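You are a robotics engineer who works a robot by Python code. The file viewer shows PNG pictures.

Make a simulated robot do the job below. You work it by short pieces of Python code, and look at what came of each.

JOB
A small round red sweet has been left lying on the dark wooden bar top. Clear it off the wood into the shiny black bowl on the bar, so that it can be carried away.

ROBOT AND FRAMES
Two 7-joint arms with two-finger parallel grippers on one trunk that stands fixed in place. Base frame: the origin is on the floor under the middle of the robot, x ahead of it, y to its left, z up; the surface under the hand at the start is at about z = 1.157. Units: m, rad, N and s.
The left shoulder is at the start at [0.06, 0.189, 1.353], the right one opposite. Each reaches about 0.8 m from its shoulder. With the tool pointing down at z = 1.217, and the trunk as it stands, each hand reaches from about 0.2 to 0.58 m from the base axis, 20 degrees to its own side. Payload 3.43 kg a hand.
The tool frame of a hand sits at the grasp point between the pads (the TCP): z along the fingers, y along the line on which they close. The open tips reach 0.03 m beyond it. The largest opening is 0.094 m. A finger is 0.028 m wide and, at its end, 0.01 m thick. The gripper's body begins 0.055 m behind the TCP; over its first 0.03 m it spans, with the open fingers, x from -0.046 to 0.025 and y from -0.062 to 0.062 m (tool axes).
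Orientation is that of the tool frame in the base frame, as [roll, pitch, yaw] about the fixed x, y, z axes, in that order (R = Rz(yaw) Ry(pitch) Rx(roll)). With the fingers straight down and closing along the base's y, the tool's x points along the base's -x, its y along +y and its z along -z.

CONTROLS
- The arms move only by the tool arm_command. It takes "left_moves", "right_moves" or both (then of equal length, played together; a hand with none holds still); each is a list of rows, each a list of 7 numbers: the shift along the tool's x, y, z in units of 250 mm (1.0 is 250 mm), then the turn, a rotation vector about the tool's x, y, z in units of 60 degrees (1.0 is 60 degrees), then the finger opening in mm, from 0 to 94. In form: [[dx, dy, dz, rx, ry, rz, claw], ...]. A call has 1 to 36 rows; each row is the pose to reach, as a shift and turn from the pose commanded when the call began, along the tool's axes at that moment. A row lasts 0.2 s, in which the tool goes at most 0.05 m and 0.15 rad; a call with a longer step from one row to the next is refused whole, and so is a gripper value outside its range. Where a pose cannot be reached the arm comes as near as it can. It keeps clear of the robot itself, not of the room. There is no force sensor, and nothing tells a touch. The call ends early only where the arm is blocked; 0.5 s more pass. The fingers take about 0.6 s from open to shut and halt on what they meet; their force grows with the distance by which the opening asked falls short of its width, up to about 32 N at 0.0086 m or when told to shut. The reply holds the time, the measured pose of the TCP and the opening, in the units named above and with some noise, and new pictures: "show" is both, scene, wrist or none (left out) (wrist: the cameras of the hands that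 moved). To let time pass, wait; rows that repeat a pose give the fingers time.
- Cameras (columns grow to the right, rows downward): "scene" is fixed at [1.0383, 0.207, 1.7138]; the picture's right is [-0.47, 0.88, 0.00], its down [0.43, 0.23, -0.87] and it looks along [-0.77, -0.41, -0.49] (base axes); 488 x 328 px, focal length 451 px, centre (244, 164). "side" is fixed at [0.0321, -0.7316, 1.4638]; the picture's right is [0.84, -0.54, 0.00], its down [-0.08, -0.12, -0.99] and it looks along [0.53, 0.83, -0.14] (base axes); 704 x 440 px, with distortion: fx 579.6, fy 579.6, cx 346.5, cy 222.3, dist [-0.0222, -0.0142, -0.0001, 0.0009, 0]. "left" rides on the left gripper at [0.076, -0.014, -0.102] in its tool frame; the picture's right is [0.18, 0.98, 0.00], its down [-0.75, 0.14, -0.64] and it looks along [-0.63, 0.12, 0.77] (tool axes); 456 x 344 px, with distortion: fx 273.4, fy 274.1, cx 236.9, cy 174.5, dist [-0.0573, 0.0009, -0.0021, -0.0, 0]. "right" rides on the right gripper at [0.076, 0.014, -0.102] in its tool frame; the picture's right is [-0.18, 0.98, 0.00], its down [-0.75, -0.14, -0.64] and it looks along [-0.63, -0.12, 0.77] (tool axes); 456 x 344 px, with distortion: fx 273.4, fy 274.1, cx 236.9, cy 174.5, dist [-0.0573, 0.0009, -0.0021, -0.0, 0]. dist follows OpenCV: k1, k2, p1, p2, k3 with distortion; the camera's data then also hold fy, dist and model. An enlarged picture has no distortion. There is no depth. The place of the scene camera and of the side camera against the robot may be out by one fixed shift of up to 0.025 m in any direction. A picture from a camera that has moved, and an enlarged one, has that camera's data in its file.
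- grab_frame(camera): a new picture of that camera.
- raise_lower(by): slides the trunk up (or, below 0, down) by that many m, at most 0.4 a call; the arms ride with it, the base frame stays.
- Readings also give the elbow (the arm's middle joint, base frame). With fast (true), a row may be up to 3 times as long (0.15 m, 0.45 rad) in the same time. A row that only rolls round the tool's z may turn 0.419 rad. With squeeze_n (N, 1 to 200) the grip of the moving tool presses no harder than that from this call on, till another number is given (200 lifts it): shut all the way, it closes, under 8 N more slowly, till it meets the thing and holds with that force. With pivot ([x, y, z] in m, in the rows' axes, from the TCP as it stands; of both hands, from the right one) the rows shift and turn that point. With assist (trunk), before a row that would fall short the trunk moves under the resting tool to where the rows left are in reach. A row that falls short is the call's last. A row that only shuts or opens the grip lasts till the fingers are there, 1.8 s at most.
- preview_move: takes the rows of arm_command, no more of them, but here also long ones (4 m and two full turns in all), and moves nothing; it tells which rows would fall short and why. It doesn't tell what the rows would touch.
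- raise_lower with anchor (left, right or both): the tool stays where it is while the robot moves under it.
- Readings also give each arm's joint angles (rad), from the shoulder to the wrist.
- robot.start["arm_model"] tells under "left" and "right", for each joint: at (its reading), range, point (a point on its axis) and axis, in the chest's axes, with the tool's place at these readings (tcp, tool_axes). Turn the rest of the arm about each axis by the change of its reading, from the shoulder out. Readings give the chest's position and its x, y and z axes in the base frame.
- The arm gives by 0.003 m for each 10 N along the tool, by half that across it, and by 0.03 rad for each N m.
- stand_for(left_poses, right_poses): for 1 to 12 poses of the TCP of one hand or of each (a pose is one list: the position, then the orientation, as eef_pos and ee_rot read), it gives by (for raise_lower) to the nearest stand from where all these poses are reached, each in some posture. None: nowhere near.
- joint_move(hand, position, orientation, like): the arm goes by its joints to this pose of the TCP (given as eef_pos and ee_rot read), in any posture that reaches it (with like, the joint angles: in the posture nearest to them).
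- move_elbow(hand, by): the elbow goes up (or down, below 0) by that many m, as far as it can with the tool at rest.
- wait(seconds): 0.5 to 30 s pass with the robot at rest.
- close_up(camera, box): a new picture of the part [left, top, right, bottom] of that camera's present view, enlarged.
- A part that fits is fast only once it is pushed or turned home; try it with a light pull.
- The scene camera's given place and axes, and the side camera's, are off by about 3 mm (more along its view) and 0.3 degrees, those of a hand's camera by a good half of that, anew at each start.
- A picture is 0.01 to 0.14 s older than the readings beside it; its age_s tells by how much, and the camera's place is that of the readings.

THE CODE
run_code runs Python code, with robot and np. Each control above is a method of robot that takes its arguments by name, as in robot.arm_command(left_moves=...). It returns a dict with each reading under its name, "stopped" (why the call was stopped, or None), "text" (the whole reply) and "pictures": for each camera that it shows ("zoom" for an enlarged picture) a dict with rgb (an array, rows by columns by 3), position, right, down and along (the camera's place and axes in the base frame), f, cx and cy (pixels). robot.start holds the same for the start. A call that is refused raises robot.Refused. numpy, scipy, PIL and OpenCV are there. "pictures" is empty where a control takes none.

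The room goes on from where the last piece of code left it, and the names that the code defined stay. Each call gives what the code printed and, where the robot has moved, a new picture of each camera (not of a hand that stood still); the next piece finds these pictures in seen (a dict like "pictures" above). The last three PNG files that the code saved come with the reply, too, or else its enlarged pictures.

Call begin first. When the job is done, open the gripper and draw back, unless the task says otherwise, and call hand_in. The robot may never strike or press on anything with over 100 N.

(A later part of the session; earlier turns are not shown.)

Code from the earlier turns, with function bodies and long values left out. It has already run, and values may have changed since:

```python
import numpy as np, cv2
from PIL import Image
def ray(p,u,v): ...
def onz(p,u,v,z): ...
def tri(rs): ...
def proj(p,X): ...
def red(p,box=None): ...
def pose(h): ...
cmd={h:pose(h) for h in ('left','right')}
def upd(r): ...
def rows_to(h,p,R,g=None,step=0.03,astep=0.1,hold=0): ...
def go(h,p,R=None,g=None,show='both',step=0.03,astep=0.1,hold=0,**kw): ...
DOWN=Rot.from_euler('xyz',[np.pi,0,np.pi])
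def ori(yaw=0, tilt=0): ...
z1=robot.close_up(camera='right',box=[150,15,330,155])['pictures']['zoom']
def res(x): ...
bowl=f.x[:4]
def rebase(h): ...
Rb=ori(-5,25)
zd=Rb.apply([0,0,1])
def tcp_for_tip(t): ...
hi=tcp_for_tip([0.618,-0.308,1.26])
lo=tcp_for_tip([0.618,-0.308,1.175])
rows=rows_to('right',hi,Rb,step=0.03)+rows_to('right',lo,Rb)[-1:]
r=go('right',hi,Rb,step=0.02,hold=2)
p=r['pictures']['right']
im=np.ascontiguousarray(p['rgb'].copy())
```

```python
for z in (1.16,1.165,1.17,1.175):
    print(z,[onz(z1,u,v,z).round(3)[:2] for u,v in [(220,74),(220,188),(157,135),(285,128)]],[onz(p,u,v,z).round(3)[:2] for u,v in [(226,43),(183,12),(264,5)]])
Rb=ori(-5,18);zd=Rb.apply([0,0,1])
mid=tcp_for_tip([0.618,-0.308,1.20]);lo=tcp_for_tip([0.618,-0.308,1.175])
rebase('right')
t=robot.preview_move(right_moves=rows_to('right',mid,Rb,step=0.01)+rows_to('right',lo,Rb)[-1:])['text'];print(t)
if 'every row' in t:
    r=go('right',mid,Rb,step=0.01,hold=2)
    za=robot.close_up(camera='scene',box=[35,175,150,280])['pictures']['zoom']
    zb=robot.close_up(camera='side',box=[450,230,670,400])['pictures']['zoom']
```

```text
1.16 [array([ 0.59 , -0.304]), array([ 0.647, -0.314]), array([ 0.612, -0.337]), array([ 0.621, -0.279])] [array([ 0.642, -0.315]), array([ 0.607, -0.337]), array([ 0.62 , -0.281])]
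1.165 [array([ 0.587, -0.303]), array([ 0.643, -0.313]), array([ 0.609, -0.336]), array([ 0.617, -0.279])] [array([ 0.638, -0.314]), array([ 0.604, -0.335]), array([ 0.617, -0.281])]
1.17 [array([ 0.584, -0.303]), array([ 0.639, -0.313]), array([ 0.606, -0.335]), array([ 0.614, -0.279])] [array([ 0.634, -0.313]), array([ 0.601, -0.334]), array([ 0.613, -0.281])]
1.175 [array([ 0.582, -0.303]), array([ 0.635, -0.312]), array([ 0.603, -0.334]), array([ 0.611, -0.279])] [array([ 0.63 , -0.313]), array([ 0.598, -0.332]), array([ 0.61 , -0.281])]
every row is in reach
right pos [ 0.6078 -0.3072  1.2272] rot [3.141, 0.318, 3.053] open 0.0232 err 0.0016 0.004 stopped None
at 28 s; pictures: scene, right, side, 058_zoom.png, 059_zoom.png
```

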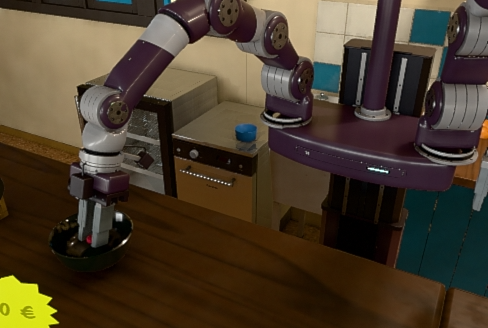

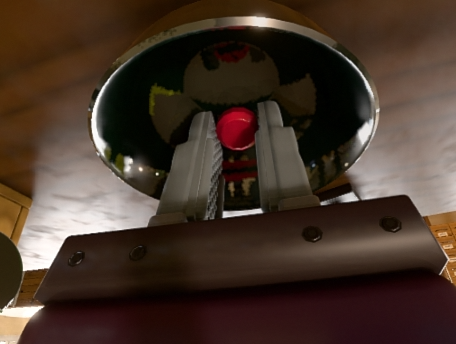

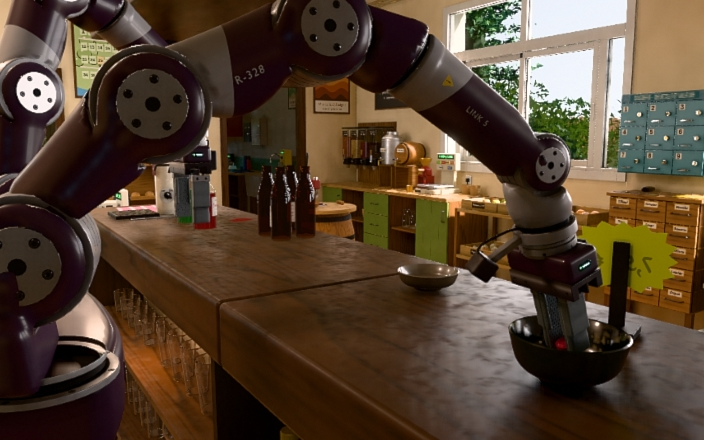

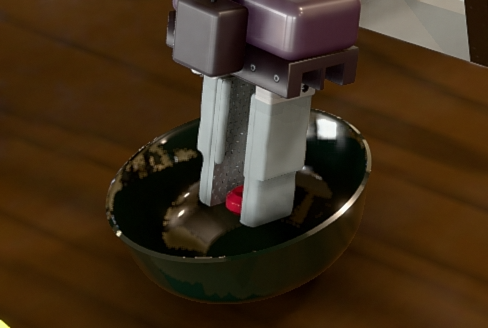

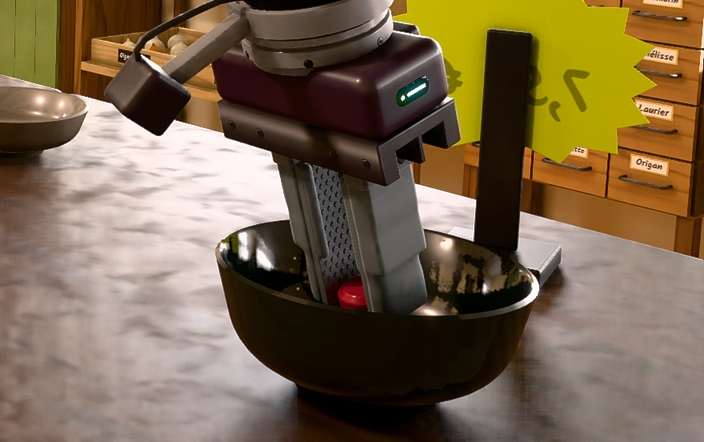

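```python
lo=tcp_for_tip([0.618,-0.308,1.173])
r=go('right',lo,Rb,step=0.006,hold=2,show='none')
za=robot.close_up(camera='right',box=[130,40,350,210])['pictures']['zoom']
r=go('right',cmd['right'][0],Rb,g=34,hold=4)
r=robot.wait(seconds=0.7);upd(r)
za=robot.close_up(camera='right',box=[130,40,350,210])['pictures']['zoom']
zb=robot.close_up(camera='scene',box=[35,175,150,280])['pictures']['zoom']
```

```text
right pos [ 0.6095 -0.3078  1.2011] rot [3.141, 0.318, 3.053] open 0.0232 err 0.001 0.004 stopped None
right pos [ 0.6095 -0.3075  1.201 ] rot [3.141, 0.316, 3.053] open 0.0341 err 0.001 0.002 stopped None
at 32 s; pictures: scene, right, side, 062_zoom.png, 065_zoom.png, 066_zoom.png
```

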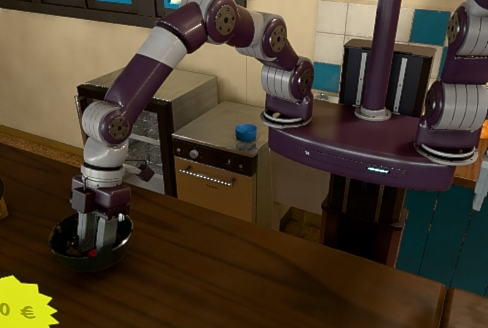

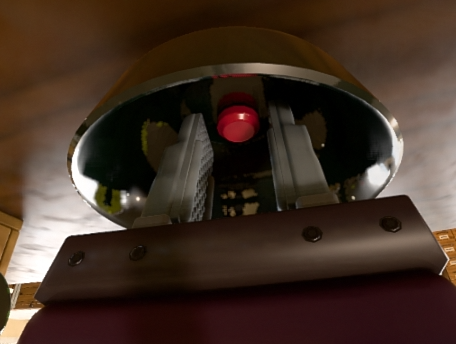

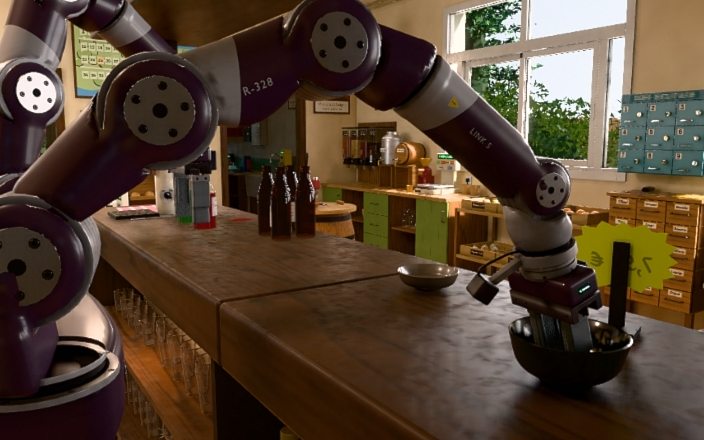

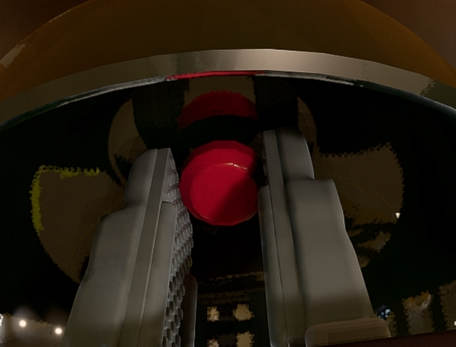

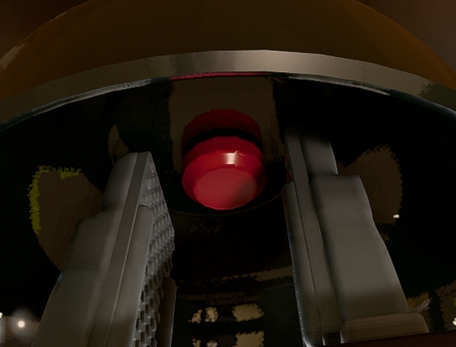

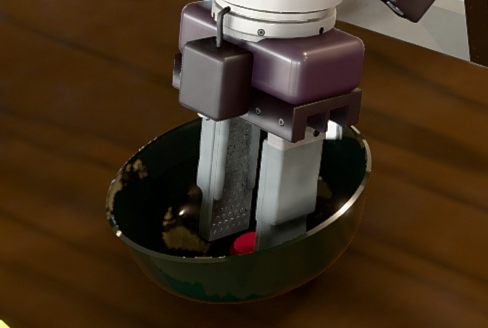

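```python
r=go('right',[0.59,-0.306,1.29],ori(-5,22),step=0.012,show='none')
r=go('right',[0.51,-0.30,1.34],ori(0,15),g=94,step=0.025,hold=2,show='none')
za=robot.close_up(camera='right',box=[140,20,340,180])['pictures']['zoom']
r=go('right',[0.40,-0.21,1.32],ori(0,5),step=0.025,hold=2)
r=robot.wait(seconds=1.5);upd(r)
zb=robot.close_up(camera='scene',box=[35,195,150,280])['pictures']['zoom']
zc=robot.close_up(camera='side',box=[495,300,650,400])['pictures']['zoom']
c=red(za);print(c,onz(za,*c[0],1.168))
```

```text
right pos [ 0.5891 -0.3057  1.2868] rot [-3.141, 0.384, 3.053] open 0.0341 err 0.0033 0.002 stopped None
right pos [ 0.5118 -0.3015  1.3393] rot [-3.138, 0.261, 3.141] open 0.0939 err 0.0024 0.004 stopped None
right pos [ 0.3961 -0.2101  1.3173] rot [-3.137, 0.088, -3.14] open 0.0939 err 0.0047 0.005 stopped None
(array([233.00994475, 184.3679558 ]), array([216, 167,  36,  35, 905], dtype=int32)) [ 0.62218362 -0.30448613  1.168     ]
at 39 s; pictures: scene, right, side, 070_zoom.png, 073_zoom.png, 074_zoom.png
```

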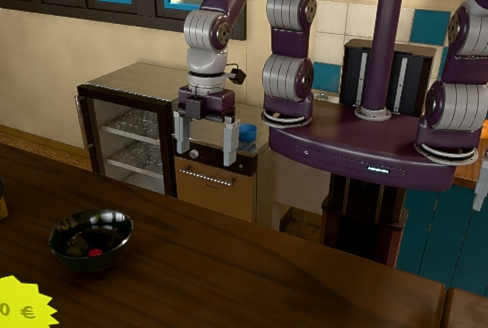

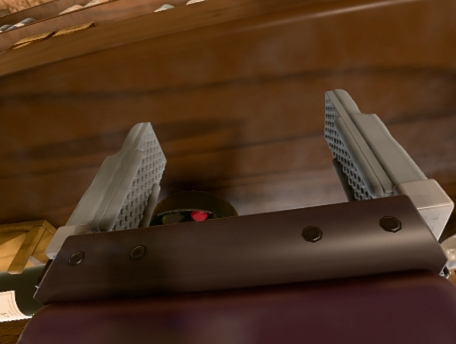

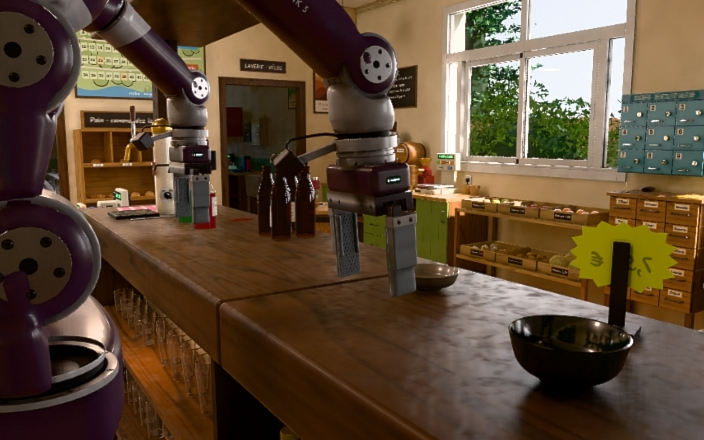

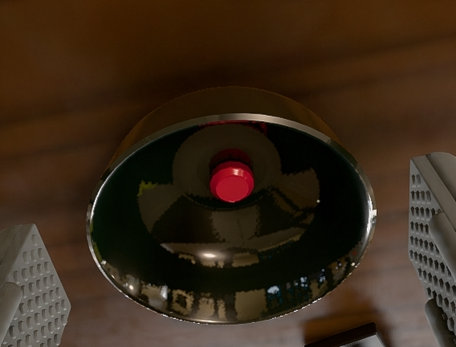

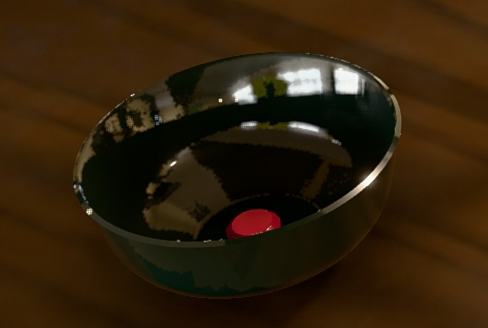

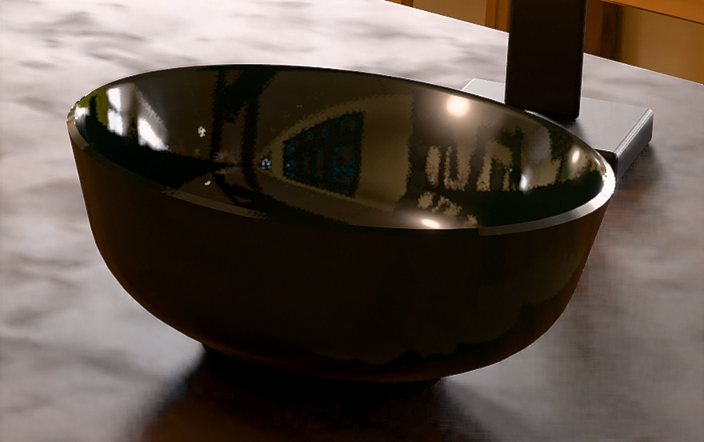

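Request:
hand_in()

```text
Handed in.
```

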